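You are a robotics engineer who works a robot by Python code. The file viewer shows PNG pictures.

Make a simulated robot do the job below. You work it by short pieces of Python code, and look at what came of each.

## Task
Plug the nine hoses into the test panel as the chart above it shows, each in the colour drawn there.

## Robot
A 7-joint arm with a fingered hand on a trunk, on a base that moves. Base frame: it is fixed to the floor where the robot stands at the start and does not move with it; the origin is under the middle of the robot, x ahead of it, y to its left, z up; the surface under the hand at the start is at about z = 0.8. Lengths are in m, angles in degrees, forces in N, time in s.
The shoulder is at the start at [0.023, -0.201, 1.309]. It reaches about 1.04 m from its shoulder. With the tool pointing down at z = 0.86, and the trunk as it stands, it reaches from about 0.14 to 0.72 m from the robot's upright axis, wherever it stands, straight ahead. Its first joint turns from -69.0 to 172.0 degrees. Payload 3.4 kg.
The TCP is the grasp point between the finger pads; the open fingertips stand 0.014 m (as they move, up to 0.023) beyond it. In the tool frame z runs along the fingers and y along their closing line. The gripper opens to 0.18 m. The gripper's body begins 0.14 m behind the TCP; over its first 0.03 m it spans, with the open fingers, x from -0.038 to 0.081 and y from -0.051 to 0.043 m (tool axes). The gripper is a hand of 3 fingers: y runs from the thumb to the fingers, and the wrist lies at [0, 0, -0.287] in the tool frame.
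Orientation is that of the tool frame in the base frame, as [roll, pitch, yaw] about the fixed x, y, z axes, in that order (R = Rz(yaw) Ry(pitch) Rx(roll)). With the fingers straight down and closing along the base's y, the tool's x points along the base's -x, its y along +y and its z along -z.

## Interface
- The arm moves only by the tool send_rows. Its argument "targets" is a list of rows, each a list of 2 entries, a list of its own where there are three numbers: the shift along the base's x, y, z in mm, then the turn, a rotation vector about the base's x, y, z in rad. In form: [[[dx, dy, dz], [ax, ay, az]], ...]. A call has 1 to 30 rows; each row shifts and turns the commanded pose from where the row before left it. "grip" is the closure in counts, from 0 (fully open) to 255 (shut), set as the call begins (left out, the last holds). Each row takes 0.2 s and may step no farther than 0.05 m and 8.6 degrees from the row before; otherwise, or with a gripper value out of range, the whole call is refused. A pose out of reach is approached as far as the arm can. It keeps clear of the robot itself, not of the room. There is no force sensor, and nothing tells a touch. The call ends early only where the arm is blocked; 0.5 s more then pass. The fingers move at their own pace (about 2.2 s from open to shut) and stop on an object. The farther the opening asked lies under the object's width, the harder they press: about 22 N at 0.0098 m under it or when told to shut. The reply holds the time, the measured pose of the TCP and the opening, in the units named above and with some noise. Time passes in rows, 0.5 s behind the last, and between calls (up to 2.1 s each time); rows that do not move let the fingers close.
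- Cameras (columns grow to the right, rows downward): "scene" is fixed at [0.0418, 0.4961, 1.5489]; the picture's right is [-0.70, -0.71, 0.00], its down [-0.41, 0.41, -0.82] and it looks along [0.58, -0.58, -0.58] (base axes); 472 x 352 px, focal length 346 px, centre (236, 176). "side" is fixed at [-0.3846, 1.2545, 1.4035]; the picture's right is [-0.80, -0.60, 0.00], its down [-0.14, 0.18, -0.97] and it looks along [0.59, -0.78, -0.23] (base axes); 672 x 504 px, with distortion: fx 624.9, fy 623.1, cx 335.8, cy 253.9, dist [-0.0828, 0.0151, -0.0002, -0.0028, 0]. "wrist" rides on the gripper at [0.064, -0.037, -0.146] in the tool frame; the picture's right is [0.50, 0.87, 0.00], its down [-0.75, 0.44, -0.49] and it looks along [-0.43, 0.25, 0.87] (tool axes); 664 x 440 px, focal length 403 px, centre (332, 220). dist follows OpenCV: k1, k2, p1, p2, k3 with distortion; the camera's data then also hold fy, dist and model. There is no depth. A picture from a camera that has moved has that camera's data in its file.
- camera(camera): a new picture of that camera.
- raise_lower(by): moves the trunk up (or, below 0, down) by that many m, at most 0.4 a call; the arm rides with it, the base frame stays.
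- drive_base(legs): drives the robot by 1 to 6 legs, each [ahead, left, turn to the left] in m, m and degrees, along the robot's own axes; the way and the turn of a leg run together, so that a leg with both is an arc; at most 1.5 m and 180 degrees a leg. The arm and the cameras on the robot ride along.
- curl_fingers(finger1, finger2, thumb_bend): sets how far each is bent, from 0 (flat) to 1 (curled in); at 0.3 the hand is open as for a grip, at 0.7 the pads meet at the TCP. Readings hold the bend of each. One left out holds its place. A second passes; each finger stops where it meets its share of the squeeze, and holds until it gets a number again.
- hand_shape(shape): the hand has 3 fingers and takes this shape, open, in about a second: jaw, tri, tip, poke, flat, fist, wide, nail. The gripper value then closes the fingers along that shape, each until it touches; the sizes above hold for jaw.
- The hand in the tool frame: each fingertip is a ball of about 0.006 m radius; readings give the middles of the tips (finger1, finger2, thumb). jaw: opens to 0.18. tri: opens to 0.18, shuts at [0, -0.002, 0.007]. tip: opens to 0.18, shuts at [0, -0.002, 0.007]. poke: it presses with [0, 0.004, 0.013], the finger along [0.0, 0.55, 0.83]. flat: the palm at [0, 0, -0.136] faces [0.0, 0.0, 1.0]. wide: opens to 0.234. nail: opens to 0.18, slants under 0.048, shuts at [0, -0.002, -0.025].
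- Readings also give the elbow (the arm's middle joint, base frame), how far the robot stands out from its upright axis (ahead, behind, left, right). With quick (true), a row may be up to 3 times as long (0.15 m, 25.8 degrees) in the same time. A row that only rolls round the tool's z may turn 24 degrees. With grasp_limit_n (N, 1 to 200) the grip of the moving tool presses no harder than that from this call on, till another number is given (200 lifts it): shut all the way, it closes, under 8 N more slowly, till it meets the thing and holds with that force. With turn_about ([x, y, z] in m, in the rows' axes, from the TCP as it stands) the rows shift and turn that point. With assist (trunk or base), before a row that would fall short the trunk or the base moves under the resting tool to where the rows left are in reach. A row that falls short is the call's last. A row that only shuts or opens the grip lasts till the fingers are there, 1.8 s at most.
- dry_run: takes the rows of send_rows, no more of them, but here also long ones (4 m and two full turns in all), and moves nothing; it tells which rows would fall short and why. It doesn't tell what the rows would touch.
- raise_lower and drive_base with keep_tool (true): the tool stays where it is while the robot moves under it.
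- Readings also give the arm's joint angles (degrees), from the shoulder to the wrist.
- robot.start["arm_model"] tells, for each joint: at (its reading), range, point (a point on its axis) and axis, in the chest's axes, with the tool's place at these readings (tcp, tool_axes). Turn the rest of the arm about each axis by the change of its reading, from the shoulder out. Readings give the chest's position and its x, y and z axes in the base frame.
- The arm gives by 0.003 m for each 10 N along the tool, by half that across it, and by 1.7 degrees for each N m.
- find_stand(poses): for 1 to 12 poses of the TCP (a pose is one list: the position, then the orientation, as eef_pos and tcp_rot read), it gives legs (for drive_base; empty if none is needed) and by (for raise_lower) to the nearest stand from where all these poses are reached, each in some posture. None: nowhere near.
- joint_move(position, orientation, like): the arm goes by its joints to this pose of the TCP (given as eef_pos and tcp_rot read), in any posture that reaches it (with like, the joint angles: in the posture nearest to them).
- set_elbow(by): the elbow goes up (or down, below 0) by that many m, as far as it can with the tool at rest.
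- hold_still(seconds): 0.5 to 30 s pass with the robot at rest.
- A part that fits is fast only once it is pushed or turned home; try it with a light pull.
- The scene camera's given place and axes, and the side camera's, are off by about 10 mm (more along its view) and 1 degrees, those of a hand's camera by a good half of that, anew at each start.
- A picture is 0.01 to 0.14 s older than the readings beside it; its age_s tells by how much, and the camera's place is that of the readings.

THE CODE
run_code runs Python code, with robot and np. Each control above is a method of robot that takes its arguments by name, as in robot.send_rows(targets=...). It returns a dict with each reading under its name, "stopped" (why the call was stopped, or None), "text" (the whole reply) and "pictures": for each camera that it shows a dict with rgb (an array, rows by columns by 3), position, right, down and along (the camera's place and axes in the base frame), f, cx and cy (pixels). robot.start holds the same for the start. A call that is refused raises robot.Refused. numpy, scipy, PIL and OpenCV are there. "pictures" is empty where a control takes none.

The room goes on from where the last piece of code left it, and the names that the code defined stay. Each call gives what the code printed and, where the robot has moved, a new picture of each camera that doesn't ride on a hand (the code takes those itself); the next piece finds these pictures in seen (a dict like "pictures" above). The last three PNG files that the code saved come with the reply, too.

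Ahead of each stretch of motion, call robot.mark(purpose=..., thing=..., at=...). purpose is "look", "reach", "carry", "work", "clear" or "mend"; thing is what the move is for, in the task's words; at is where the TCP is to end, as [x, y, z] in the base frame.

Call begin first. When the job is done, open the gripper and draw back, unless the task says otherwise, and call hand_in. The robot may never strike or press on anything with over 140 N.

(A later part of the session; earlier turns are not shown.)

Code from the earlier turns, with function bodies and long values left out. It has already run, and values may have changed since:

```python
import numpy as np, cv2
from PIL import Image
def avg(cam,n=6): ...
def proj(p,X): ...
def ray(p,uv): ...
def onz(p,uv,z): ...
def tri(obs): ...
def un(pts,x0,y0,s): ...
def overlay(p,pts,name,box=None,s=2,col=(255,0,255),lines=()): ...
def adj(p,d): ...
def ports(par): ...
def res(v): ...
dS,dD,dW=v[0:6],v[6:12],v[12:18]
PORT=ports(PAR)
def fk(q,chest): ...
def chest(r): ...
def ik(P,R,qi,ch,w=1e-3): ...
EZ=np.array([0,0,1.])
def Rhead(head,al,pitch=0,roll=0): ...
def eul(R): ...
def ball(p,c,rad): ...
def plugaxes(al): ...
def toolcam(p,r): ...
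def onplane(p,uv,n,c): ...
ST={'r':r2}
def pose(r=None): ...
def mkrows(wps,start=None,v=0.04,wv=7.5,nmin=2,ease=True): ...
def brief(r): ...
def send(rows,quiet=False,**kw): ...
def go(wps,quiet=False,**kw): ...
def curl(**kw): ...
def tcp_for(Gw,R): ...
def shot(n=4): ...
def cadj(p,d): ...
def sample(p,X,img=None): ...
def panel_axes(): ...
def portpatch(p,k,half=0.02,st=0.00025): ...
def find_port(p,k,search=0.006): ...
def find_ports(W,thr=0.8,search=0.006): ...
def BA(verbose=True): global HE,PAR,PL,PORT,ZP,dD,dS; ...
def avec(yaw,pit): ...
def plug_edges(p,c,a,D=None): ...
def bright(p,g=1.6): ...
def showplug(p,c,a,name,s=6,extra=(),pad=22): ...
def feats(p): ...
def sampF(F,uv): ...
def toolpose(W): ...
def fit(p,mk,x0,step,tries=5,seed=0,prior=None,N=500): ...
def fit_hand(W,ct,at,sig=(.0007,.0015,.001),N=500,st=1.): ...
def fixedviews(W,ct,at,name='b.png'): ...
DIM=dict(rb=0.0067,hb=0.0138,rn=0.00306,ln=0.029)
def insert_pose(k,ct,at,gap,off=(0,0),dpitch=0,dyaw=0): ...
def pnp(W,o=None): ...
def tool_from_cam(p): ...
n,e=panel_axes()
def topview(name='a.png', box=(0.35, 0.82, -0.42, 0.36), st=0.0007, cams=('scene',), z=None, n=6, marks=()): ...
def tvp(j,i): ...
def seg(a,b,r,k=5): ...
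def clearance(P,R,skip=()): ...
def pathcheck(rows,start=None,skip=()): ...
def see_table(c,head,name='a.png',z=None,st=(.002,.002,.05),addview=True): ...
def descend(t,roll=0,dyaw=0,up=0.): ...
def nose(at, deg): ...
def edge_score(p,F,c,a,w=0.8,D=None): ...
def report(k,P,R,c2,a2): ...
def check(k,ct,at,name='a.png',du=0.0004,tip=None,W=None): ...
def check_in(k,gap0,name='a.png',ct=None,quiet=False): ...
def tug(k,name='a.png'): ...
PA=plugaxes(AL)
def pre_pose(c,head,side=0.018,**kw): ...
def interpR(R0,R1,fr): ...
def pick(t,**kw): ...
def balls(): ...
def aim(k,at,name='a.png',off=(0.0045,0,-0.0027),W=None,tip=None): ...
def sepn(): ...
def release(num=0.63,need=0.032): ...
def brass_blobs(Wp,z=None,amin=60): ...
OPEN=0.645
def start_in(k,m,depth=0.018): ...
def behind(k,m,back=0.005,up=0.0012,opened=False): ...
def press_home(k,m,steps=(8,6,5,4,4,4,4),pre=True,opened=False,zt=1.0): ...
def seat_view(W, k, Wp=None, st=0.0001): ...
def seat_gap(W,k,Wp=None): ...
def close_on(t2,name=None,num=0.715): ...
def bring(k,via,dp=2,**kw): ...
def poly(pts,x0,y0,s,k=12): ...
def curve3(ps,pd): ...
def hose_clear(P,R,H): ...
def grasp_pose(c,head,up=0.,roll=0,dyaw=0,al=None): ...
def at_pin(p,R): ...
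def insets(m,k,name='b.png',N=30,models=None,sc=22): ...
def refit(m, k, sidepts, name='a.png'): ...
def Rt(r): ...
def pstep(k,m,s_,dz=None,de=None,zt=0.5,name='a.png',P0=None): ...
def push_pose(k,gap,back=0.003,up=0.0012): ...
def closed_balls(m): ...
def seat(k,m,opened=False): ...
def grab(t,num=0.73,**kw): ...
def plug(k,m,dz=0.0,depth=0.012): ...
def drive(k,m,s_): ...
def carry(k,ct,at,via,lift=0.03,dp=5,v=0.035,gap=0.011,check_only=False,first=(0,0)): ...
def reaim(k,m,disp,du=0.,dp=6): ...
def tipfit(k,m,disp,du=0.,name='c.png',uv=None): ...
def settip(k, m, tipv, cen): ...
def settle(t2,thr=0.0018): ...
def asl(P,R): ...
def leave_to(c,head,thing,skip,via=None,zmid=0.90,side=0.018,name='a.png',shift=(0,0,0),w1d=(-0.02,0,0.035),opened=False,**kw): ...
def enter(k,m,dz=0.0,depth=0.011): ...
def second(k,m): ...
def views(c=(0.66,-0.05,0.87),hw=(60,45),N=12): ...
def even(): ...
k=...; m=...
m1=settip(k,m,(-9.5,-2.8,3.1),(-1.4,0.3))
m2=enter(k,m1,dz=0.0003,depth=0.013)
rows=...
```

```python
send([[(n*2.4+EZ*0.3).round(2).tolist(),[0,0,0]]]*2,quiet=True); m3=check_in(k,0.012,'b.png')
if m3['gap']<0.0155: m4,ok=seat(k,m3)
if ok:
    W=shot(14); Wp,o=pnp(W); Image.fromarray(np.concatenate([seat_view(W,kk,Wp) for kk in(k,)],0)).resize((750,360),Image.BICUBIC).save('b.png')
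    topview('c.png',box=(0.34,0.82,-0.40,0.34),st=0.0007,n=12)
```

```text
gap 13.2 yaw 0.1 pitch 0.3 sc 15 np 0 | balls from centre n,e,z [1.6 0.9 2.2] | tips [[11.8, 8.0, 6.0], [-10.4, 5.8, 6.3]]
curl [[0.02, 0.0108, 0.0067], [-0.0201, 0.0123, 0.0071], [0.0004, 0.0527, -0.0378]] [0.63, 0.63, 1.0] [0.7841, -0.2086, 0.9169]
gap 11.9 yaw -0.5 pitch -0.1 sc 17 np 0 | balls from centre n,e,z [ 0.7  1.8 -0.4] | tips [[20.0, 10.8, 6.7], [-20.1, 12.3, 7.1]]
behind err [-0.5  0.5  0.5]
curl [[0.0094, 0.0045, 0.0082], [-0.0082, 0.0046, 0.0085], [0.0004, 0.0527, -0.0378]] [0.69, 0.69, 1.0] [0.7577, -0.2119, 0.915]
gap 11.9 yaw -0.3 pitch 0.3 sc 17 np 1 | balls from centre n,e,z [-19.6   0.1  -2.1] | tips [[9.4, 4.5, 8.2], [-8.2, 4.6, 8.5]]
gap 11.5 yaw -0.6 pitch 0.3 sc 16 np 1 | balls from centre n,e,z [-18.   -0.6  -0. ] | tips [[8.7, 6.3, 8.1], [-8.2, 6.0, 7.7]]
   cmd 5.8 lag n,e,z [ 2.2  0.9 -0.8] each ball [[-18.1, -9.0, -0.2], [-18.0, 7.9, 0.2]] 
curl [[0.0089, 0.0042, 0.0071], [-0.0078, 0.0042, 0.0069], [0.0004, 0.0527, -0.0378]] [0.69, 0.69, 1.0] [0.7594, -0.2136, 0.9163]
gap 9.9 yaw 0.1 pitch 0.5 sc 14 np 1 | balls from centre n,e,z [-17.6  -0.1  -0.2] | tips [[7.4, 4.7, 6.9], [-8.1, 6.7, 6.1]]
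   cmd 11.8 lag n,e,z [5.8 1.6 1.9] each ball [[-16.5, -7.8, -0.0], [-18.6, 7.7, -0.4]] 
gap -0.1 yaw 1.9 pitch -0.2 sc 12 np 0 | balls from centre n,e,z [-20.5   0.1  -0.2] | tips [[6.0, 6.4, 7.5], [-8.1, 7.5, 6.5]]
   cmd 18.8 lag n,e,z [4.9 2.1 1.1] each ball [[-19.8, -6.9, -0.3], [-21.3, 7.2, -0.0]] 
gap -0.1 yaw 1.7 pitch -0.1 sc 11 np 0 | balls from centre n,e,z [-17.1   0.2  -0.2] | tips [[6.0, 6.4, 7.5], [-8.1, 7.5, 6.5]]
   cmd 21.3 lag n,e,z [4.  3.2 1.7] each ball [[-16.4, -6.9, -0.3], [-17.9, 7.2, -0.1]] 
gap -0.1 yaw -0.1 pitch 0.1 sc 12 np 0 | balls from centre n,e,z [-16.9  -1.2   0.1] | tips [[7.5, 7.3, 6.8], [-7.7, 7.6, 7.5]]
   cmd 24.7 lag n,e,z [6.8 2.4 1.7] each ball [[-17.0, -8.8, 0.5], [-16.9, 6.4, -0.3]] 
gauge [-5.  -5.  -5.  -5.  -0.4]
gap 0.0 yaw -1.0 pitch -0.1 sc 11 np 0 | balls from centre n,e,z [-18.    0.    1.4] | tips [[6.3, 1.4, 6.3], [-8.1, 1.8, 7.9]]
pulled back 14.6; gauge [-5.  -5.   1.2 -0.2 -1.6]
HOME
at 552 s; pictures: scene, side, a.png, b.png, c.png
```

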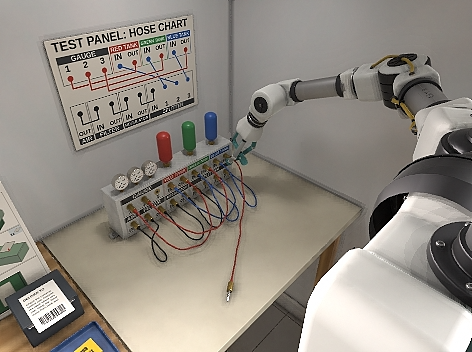

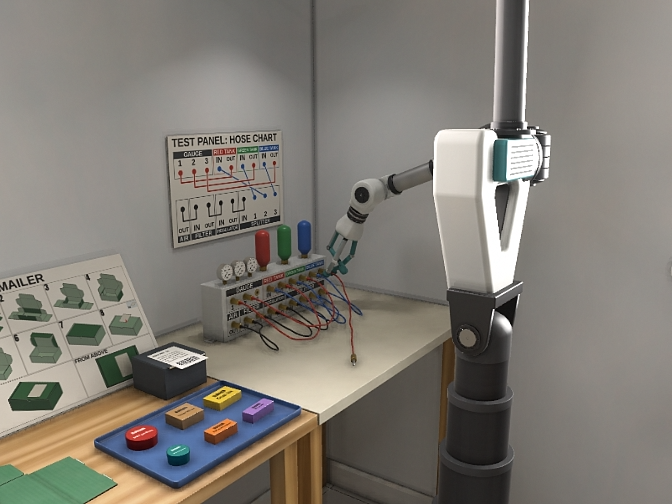

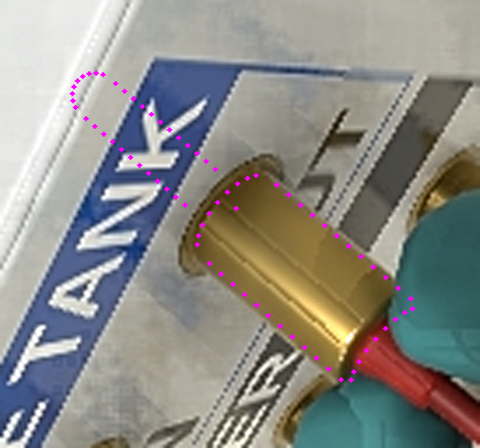

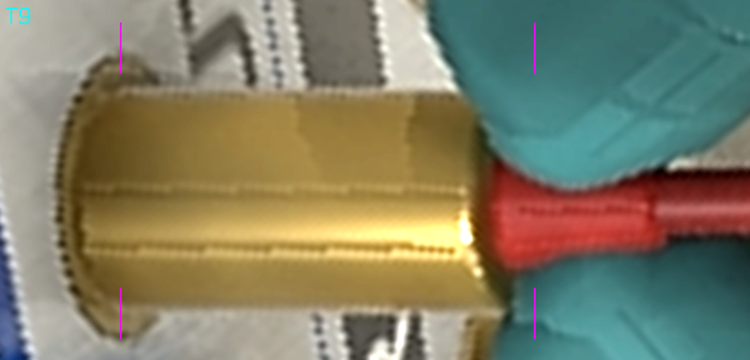

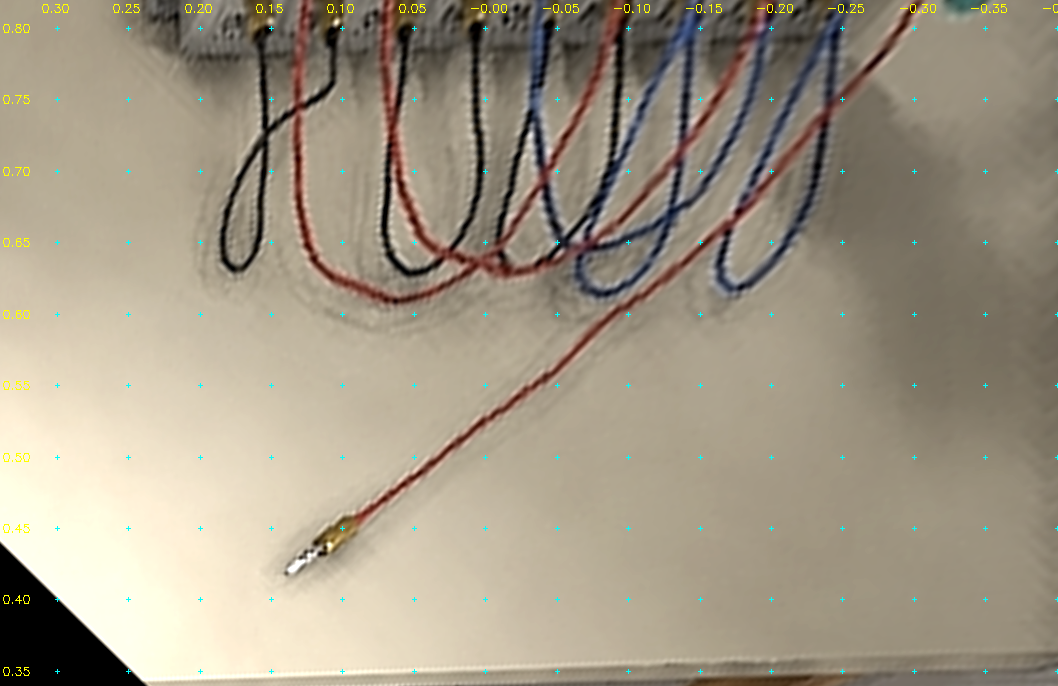

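```python
t=leave_to((0.445,0.105),127,'red hose',('T9',),via=[((0.665,-0.17,0.965),0.08),((0.54,0.0,0.94),0.55)],w1d=(-0.02,0,0.035))
if t and t['score']>22:
    t2=descend(t,up=-0.0005)
```

```text
at grasp {'panel': 243, 'tanks': 238, 'gauges': 249, 'plugs': 207}
clearance mm {'panel': 36, 'tanks': 56, 'gauges': 221, 'plugs': 16}
20 every row is in reach
curl [[0.0179, 0.0099, 0.0073], [-0.018, 0.0094, 0.0072], [0.0004, 0.0527, -0.0378]] [0.64, 0.64, 1.0] [0.7672, -0.2126, 0.9185]
t 558.2 pos [0.4661, 0.106, 0.8582] rot [-149.7, 0.3, 37.0] stopped None 
  tips [[0.017, 0.0095, 0.0074], [-0.018, 0.0094, 0.0072], [0.0004, 0.0527, -0.0378]] [0.64, 0.64, 1.0] 
  q [83.4, 52.6, -115.5, 91.8, -61.5, 61.4, -102.5] elbow [0.3277, -0.2386, 1.2606]
plug [0.4469 0.104  0.8076] head 126.5 score 25.3 ports 0 tool [0.465  0.1076 0.8577] read [0.4661 0.106  0.8582]
down: err [ 2.9 -1.7  1.4] [[0.0175, 0.0094, 0.007], [-0.017, 0.0093, 0.0066]] None
plug [0.4466 0.1043 0.8076] head 127.2 score 22.6 ports 0 tool [0.4496 0.1035 0.8186] read [0.4504 0.1016 0.8188]
barrel centre from pinch f,l,u [ 5.5  1.9 -1.1] yaw in hand 0.7
at 560 s; pictures: scene, side, a.png
```

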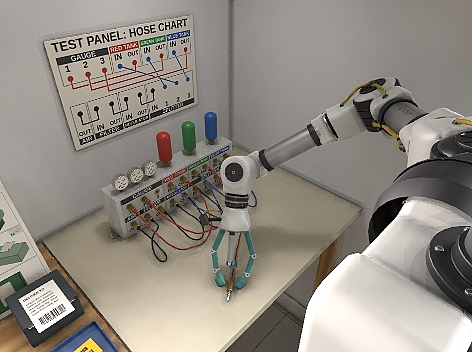

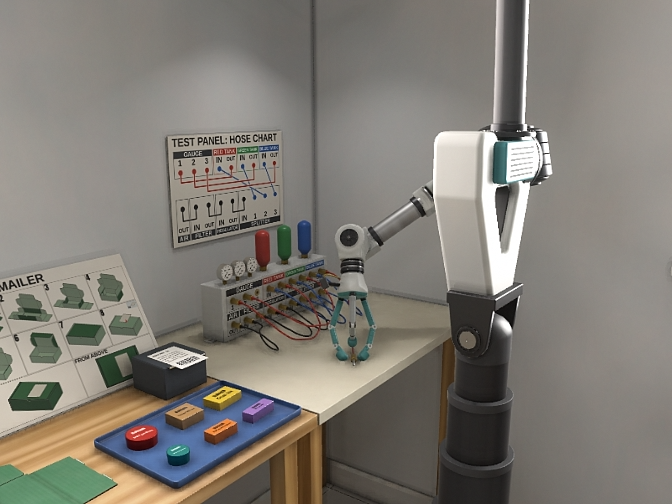

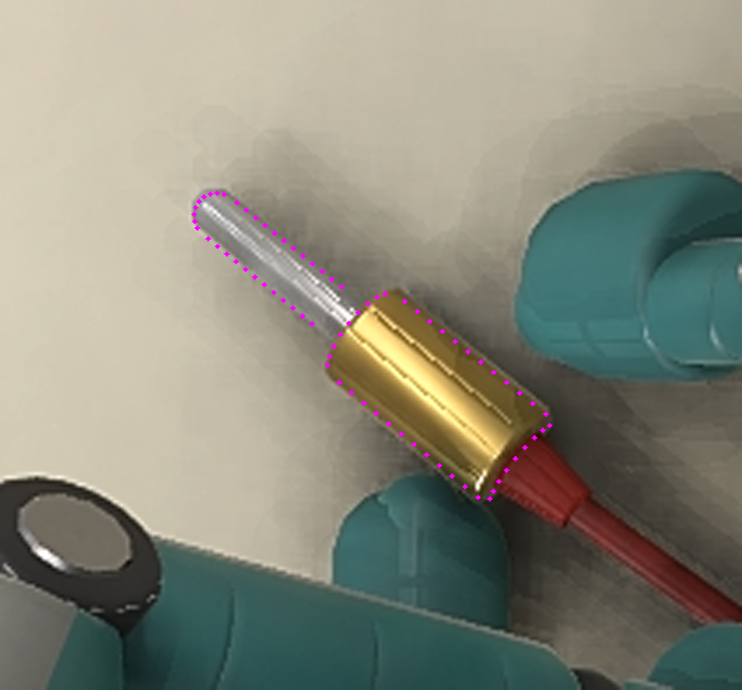

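```python
d=t2['R']@PA@np.array([0.0,1.0,-1.1]); r=send([[d.round(2).tolist(),[0,0,0]]],quiet=True); print(r['fingertips']); t2['settled']=True
ST['ct'],ST['at']=close_on(t2,'b.png',num=0.73); print(ST['held'],even())
if ST['held'] and even():
    k='T3'; m=bring(k,[((0.52,0.085,0.915),0.3),((0.63,0.078,0.95),0.8)],lift=0.025,first=(0.008,-0.008),dp=2)
```

```text
[[0.0171, 0.0103, 0.0083], [-0.0168, 0.01, 0.0071], [0.0004, 0.0527, -0.0378]]
curl [[0.0122, 0.0052, 0.006], [-0.0115, 0.0041, 0.005], [0.0004, 0.0527, -0.0378]] [0.67, 0.68, 1.0] [0.4495, 0.103, 0.8163]
shift f,l,u mm [2.2  0.04 0.1 ] yaw,pitch [-1.9  2.2] from [0.7 0.1] score 22.9
sep 23.7 centre from balls f,l,u [ 6.2  0.  -2. ] balls z 0.8094
True True
clearance mm {'panel': 56, 'tanks': 91, 'gauges': 61, 'plugs': 25}
19 every row is in reach
t 565.5 pos [0.7335, 0.0742, 0.9189] rot [-154.3, -0.3, -86.4] stopped None 
  tips [[0.0122, 0.0052, 0.006], [-0.0115, 0.0041, 0.005], [0.0004, 0.0527, -0.0378]] [0.67, 0.68, 1.0] 
  q [100.3, 37.9, -121.6, 84.5, -101.2, 47.4, 51.1] elbow [0.3938, -0.1624, 1.3441]
ports 1 shift f,l,u mm [-0.03 -0.32  0.06] yaw,pitch in hand [-0.5  6.2] score 27.4
 tip n,e,z [-12.8  -0.7   2.8] centre e,z -1.5 1.5 yaw 1.1 pitch 1.7
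box [221  99] x4.5
at 565 s; pictures: scene, side, b.png, c.png
```

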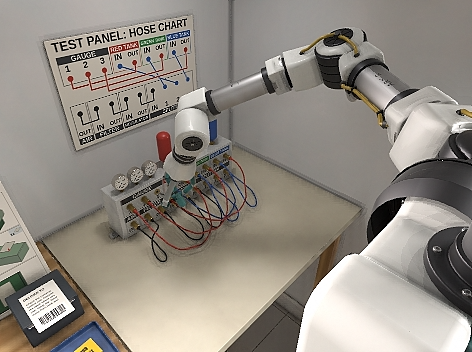

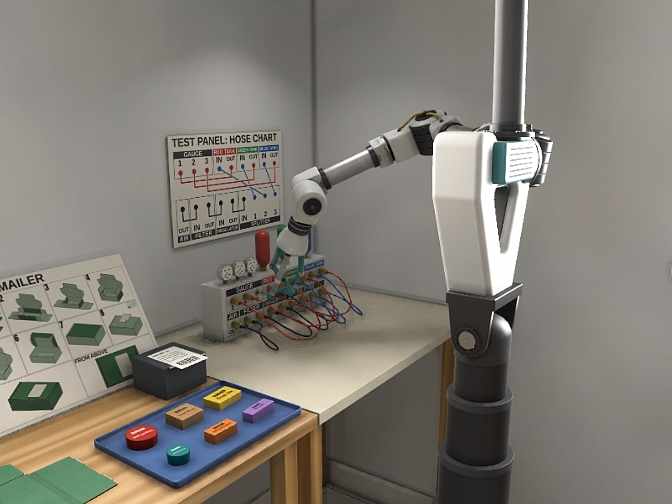

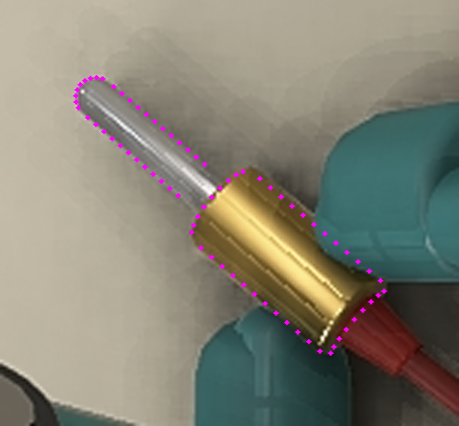

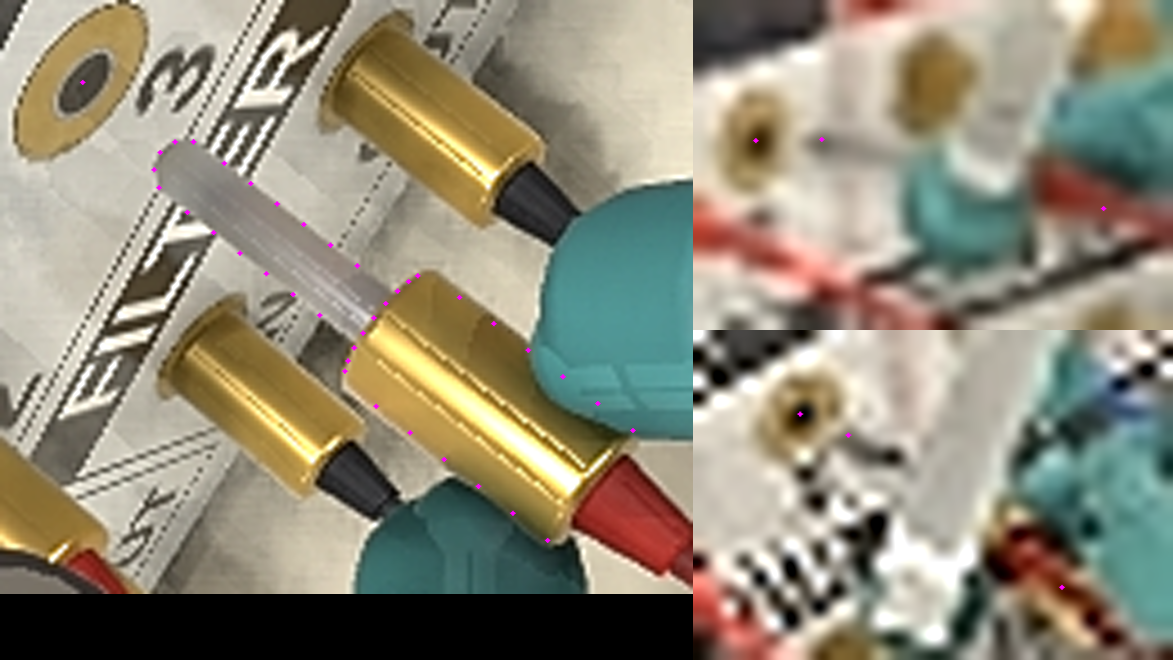

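```python
m4,ok=plug(k,m,dz=0.0001,depth=0.012)
if ok:
    W=shot(14); Wp,o=pnp(W); Image.fromarray(np.concatenate([seat_view(W,kk,Wp) for kk in(k,'T4','B4')],0)).resize((750,1080),Image.BICUBIC).save('b.png')
    Image.fromarray(np.clip(W['rgb']*1.3,0,255).astype(np.uint8)).save('c.png')
```

```text
clearance mm {'panel': 33, 'tanks': 67, 'gauges': 35, 'plugs': 12}
gap 19.5 yaw 0.7 pitch 0.3 sc 21 np 1 | balls from centre n,e,z [-4.6  0.4  1.6] | tips [[11.9, 5.4, 6.3], [-9.9, 4.5, 5.2]]
hand err [-1.   0.1 -0.8] None
curl [[0.0118, 0.0037, 0.0064], [-0.0098, 0.0014, 0.0055], [0.0004, 0.0527, -0.0378]] [0.68, 0.69, 1.0] [0.7577, 0.0771, 0.9172]
clearance mm {'panel': 25, 'tanks': 59, 'gauges': 26, 'plugs': 8}
gap 11.9 yaw -0.6 pitch 0.5 sc 15 np 1 | balls from centre n,e,z [-4.6 -0.5  3.6] | tips [[12.1, 4.7, 5.8], [-10.2, 3.8, 4.9]]
curl [[0.0197, 0.011, 0.0072], [-0.0195, 0.0109, 0.0065], [0.0004, 0.0527, -0.0378]] [0.63, 0.63, 1.0] [0.7676, 0.0758, 0.9176]
gap 11.8 yaw 1.3 pitch -0.3 sc 17 np 1 | balls from centre n,e,z [-7.   1.1 -1.9] | tips [[19.7, 11.0, 7.2], [-19.5, 10.9, 6.5]]
behind err [-0.9  0.9  1.3]
curl [[0.0079, 0.0041, 0.0074], [-0.0082, 0.0042, 0.0081], [0.0004, 0.0527, -0.0378]] [0.69, 0.69, 1.0] [0.7479, 0.0762, 0.9182]
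gap 11.8 yaw -1.6 pitch 0.8 sc 16 np 1 | balls from centre n,e,z [-19.9   0.4   1.4] | tips [[7.9, 4.1, 7.4], [-8.2, 4.2, 8.1]]
gap 11.8 yaw -0.7 pitch 0.4 sc 16 np 1 | balls from centre n,e,z [-15.9   0.2   0.6] | tips [[9.3, 5.4, 8.6], [-8.2, 4.2, 8.1]]
   cmd 6.1 lag n,e,z [ 1.7 -0.2 -1. ] each ball [[-16.3, -8.5, 0.1], [-15.5, 9.0, 1.1]] 
curl [[0.0081, 0.0036, 0.0074], [-0.0081, 0.0044, 0.0064], [0.0004, 0.0527, -0.0378]] [0.69, 0.69, 1.0] [0.7524, 0.0765, 0.916]
gap 10.7 yaw 0.6 pitch -0.7 sc 15 np 1 | balls from centre n,e,z [-15.9   0.7   0.3] | tips [[7.5, 5.8, 7.1], [-8.0, 5.1, 6.6]]
   cmd 12.1 lag n,e,z [5.4 0.3 0.5] each ball [[-16.1, -7.1, -0.1], [-15.7, 8.4, 0.7]] 
gap -2.2 yaw 1.2 pitch -0.3 sc 12 np 0 | balls from centre n,e,z [-18.1   0.3   0.4] | tips [[7.5, 5.8, 7.1], [-8.0, 5.1, 6.6]]
   cmd 19.1 lag n,e,z [1.6 1.6 0.8] each ball [[-18.3, -7.4, 0.1], [-17.9, 8.1, 0.8]] 
gap -3.0 yaw 0.9 pitch -0.4 sc 12 np 0 | balls from centre n,e,z [-18.1   0.6  -0.8] | tips [[6.8, 5.5, 7.2], [-7.8, 7.1, 7.4]]
   cmd 22.8 lag n,e,z [3.9 0.7 1.3] each ball [[-17.4, -6.7, -0.3], [-18.7, 7.9, -1.3]] 
gap -3.5 yaw -1.8 pitch -0.3 sc 11 np 0 | balls from centre n,e,z [-18.9   0.3   0.3] | tips [[7.5, 7.4, 7.2], [-8.8, 7.6, 7.1]]
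   cmd 24.8 lag n,e,z [ 5.1 -0.9  0.8] each ball [[-18.8, -7.9, 0.2], [-19.0, 8.4, 0.3]] 
gap -2.6 yaw 0.4 pitch -0.3 sc 12 np 0 | balls from centre n,e,z [-18.4   0.9  -0.5] | tips [[6.9, 7.6, 7.0], [-9.5, 9.4, 7.5]]
   cmd 26.8 lag n,e,z [ 6.7 -0.1  1.2] each ball [[-17.8, -7.3, 0.2], [-19.1, 9.1, -1.1]] 
gauge [-5.  -5.  -5.  -0.3 -2.1]
gap -0.9 yaw 1.2 pitch -0.1 sc 12 np 0 | balls from centre n,e,z [-17.1   0.    1. ] | tips [[6.1, 2.5, 7.1], [-8.8, 2.0, 6.8]]
pulled back 15.5; gauge [-5.  -5.  -5.  -1.2 -3.8]
HOME
at 579 s; pictures: scene, side, a.png, b.png, c.png
```

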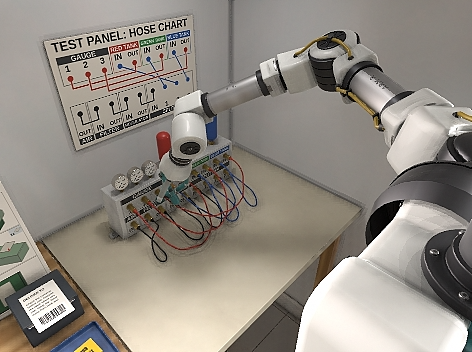

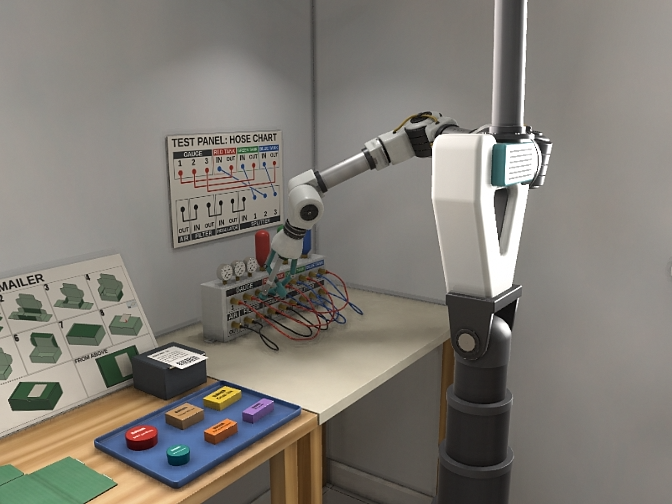

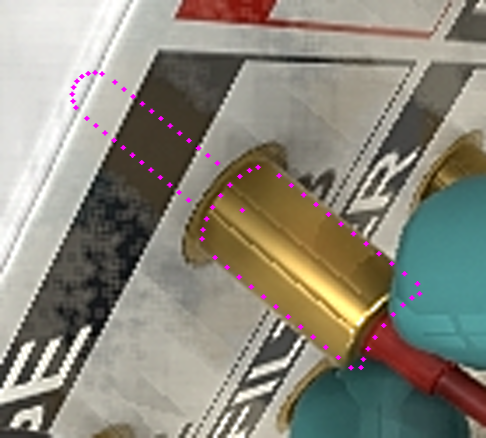

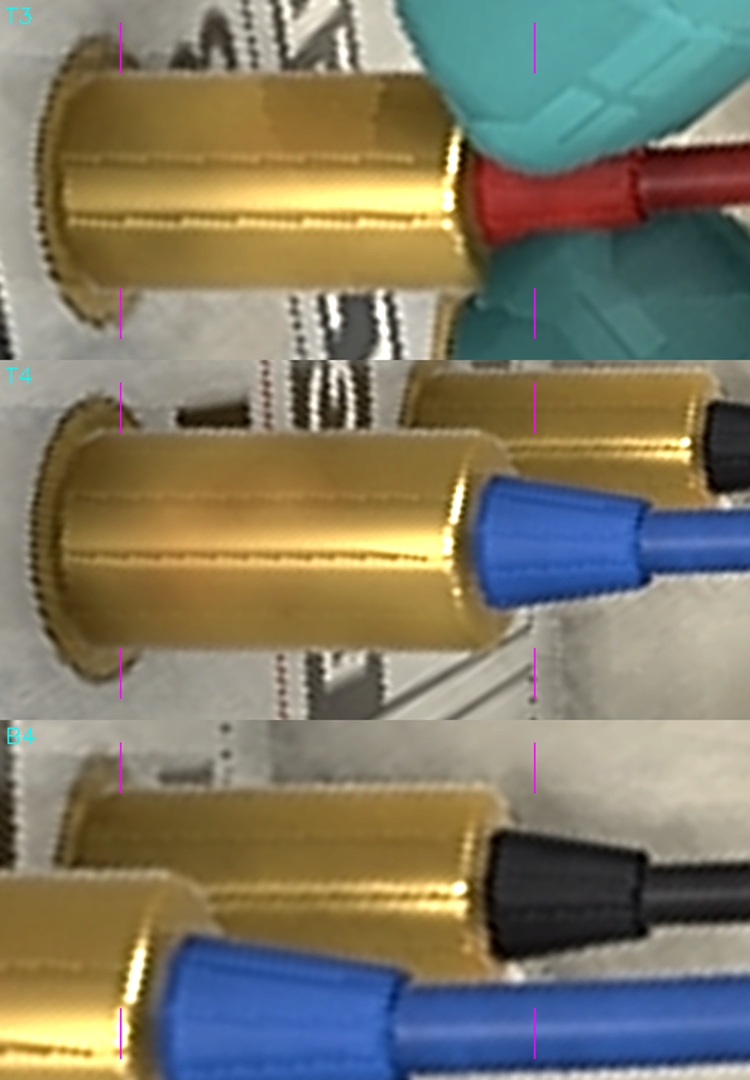

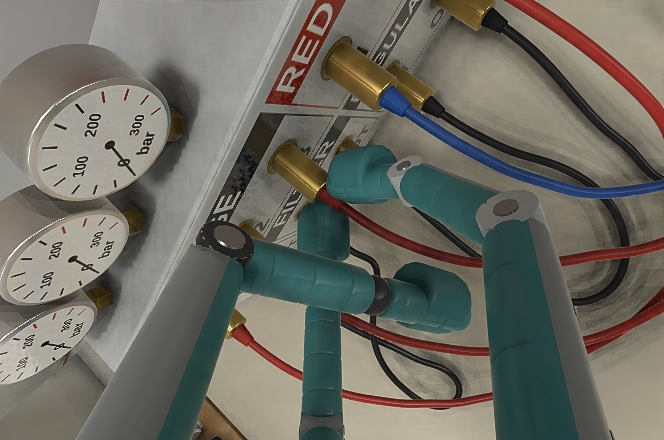

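```python
P0,R0=pose(); Pe=np.array([0.60,-0.02,1.07]); Re=Rhead(-15,35)
robot.mark(purpose='clear',thing='red hose',at=Pe.tolist())
wps=[(P0+[-0.02,0,0.035],R0),(np.array([0.665,0.03,1.02]),interpR(R0,Re,0.5)),(Pe,Re)]
rows=mkrows(wps,v=0.03); cl=pathcheck(rows,skip=('T3',)); d=robot.dry_run(targets=rows)['text']; print(len(rows),d)
if cl>0.003 and 'every row' in d:
    curl(finger1=OPEN,finger2=OPEN)
    send(rows[:-4],quiet=True); send(rows[-4:]+[[[0,0,0],[0,0,0]]]*5,grip=0)
    W=shot(16); Wp,o=pnp(W); Image.fromarray(np.clip(W['rgb']*1.3,0,255).astype(np.uint8)).resize((1328,880),Image.BICUBIC).save('c.png')
```

```text
clearance mm {'panel': 33, 'tanks': 70, 'gauges': 42, 'plugs': 13}
10 every row is in reach
fingertips at the last pose, as now bent (base frame): [[0.599, -0.027, 1.063], [0.603, -0.012, 1.063], [0.536, -0.004, 1.071]]
curl [[0.0177, 0.0101, 0.0068], [-0.0179, 0.0101, 0.007], [0.0004, 0.0527, -0.0378]] [0.64, 0.64, 1.0] [0.7605, 0.073, 0.9158]
t 584.3 pos [0.5977, -0.0195, 1.0705] rot [-145.0, 0.2, -105.1] stopped None 
  tips [[0.0838, 0.0482, 0.0079], [-0.0832, 0.0485, 0.0078], [-0.0001, -0.0955, 0.0078]] [0.3, 0.3, 0.29] 
  q [122.3, 60.3, -121.4, 121.8, -114.3, 70.8, 80.9] elbow [0.2645, -0.2676, 1.4043]
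at 584 s; pictures: scene, side, c.png
```

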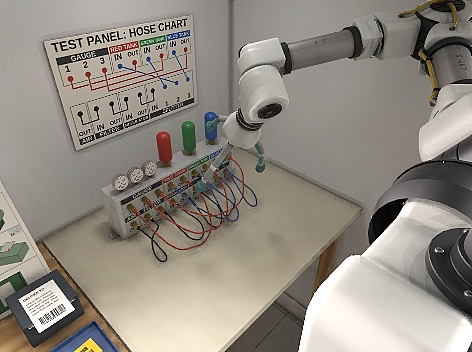

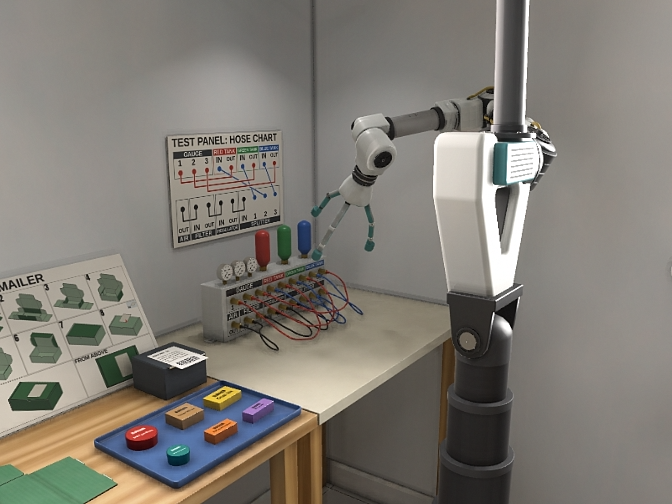

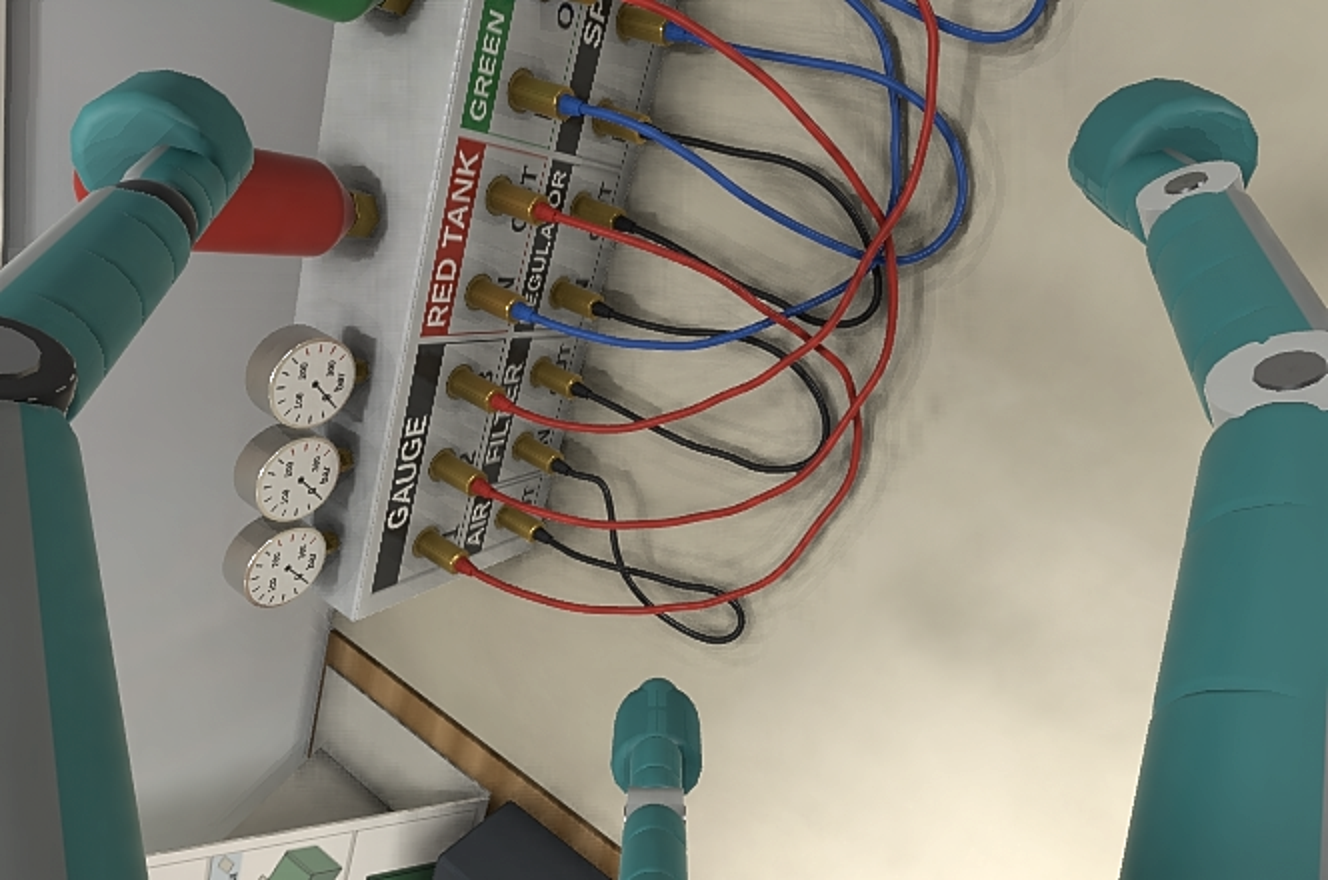

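```python
ks=['T1','T2','T3','T4','T5','T6','B1','B2','B3','B4','B5','B6','B7']
ims=[seat_view(W,kk,Wp,st=0.0001) for kk in ks]+[np.zeros_like(seat_view(W,'T1',Wp))]*2
Image.fromarray(np.concatenate([np.concatenate(ims[i:i+5],0) for i in(0,5,10)],1)).save('a.png')
p=adj(avg('side',40),dD); ps2=adj(avg('scene',40),dS)
rows_=[]
for q in(p,ps2):
    ims=[]
    for kk in['T7','T8','T9','B7','B8','B9']:
        u=proj(q,PORT[kk]-n*0.015)[0].astype(int); box=(u[0]-12,u[1]-9,u[0]+12,u[1]+9)
        ims.append(overlay(bright(q,1.6),[PORT[kk],PORT[kk]-n*0.0265],None,box,10))
    rows_.append(np.concatenate(ims,1))
Image.fromarray(np.concatenate(rows_,0)).save('b.png')
Image.fromarray(np.clip(ps2['rgb'][5:160,35:205]*1.2,0,255).astype(np.uint8)).resize((1190,1085),Image.BICUBIC).save('c.png')
```

```text
at 584 s; pictures: a.png, b.png, c.png
```

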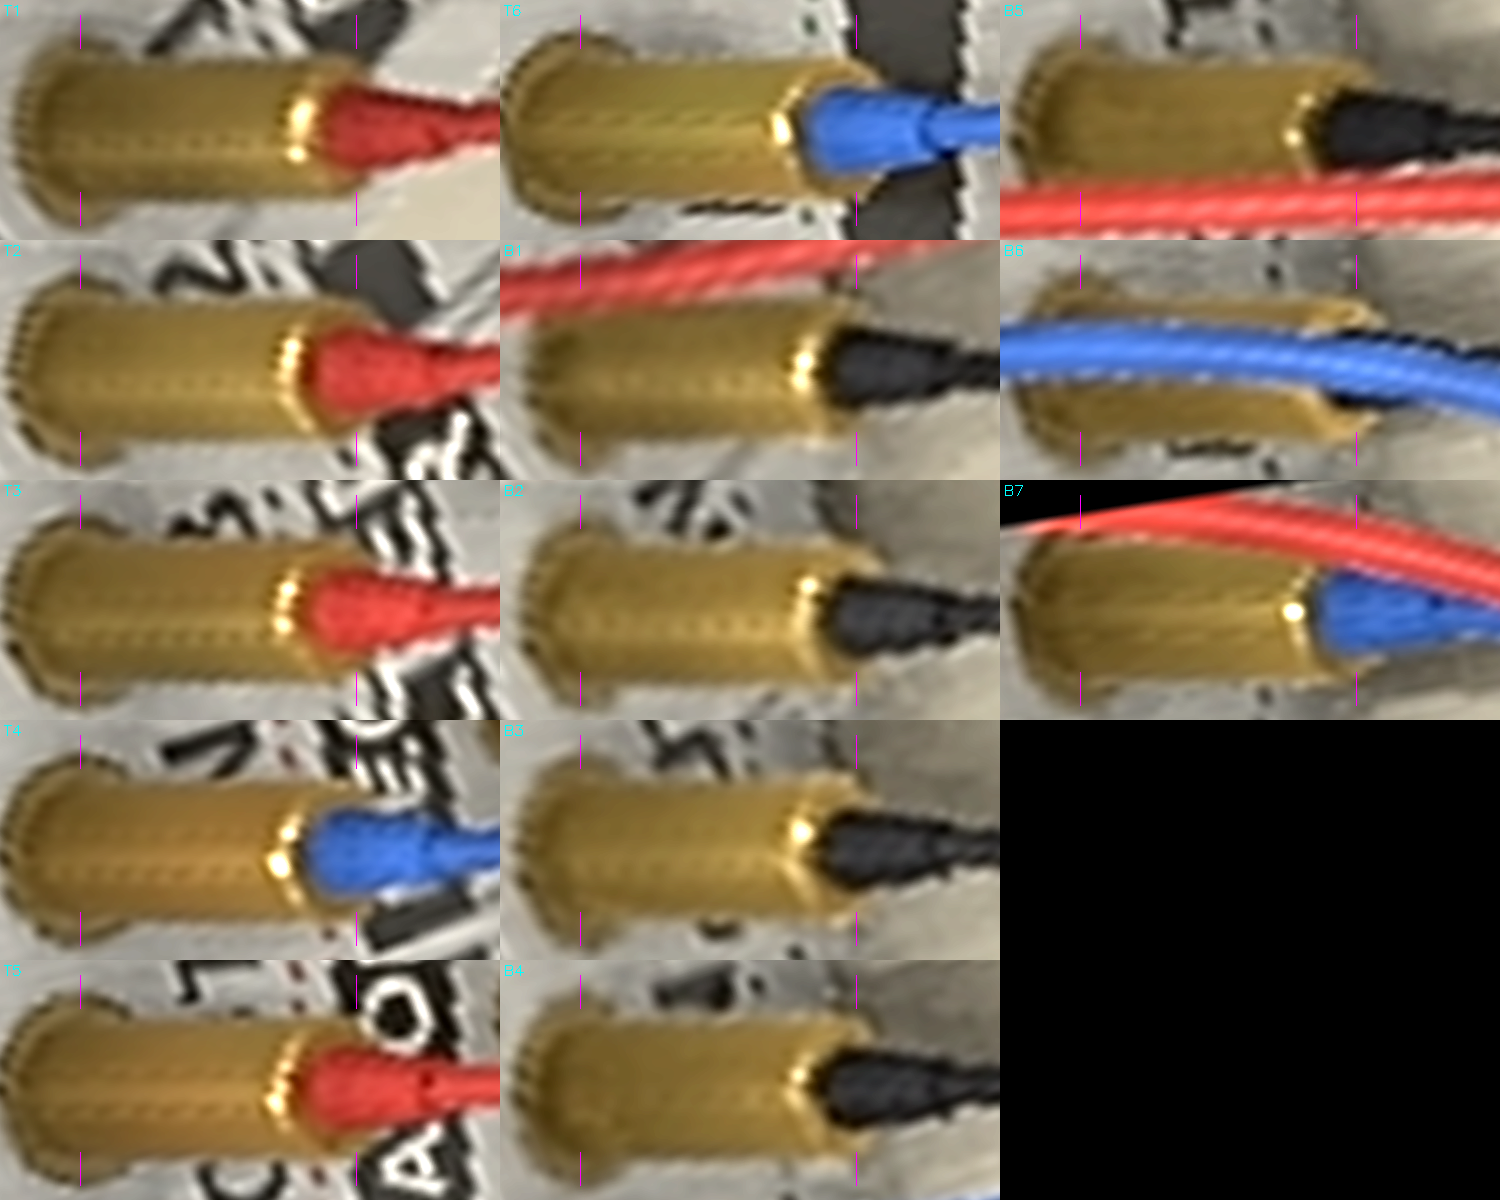

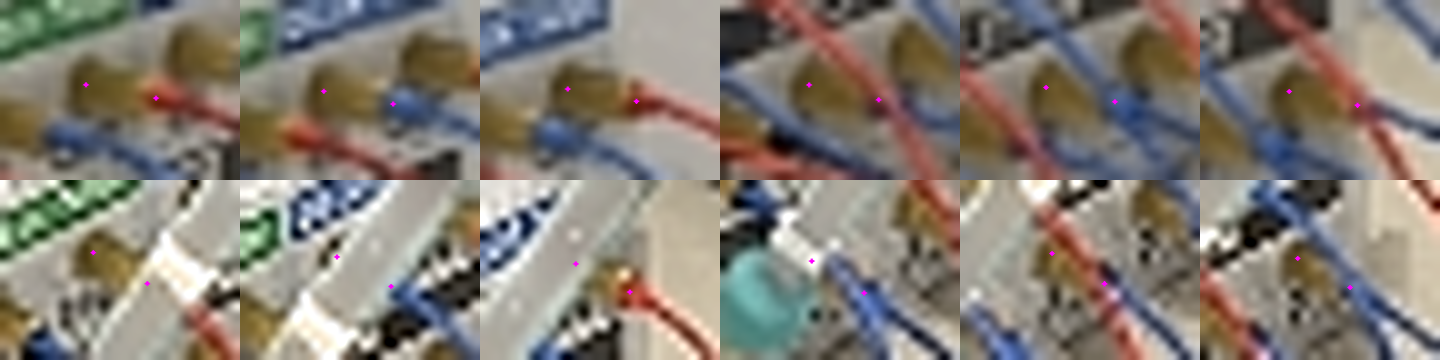

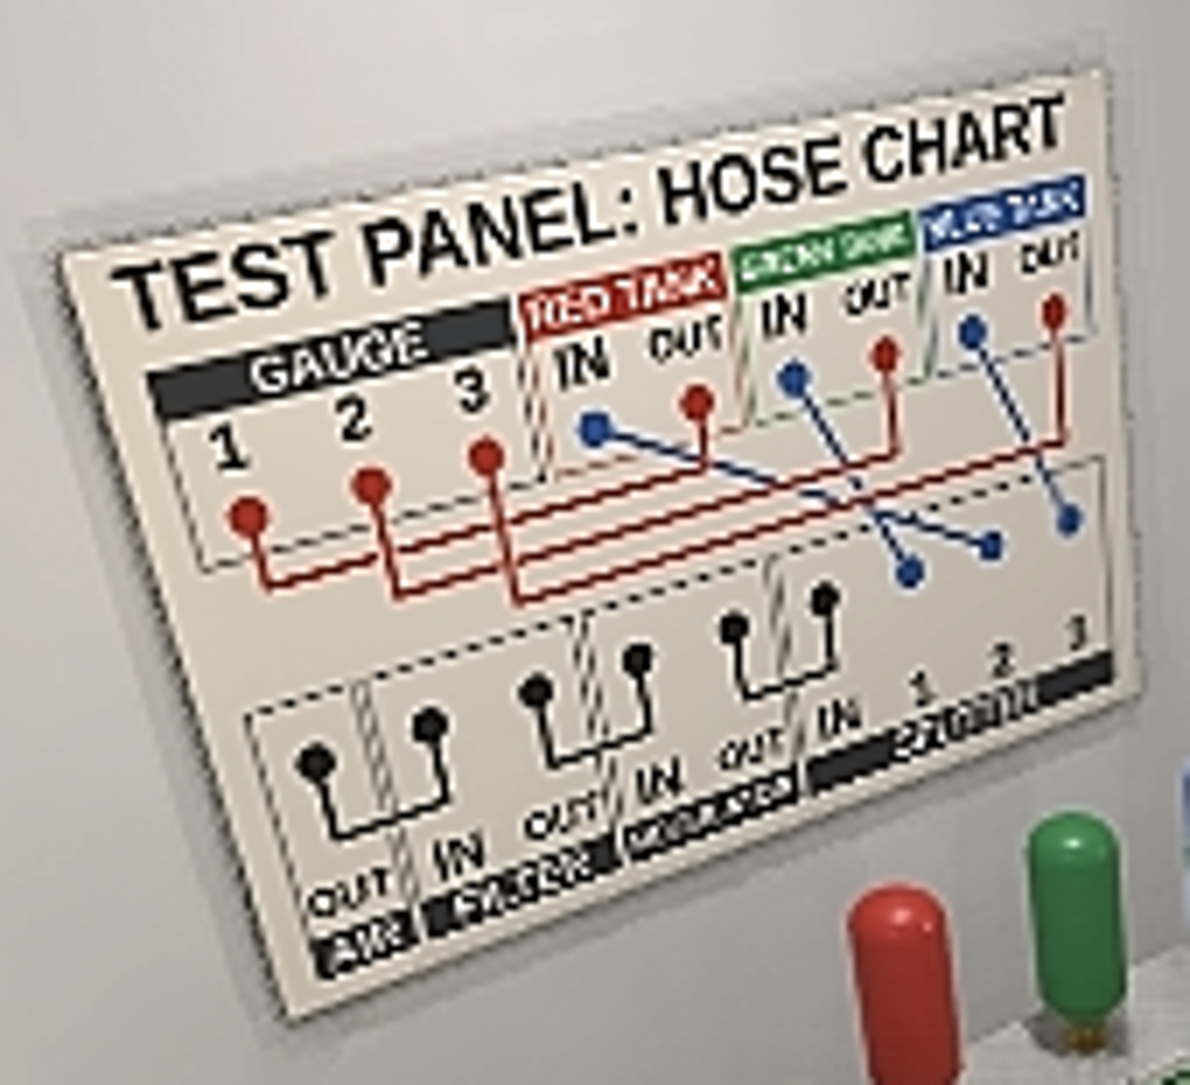

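Request:
hand_in()

```text
Handed in.
```

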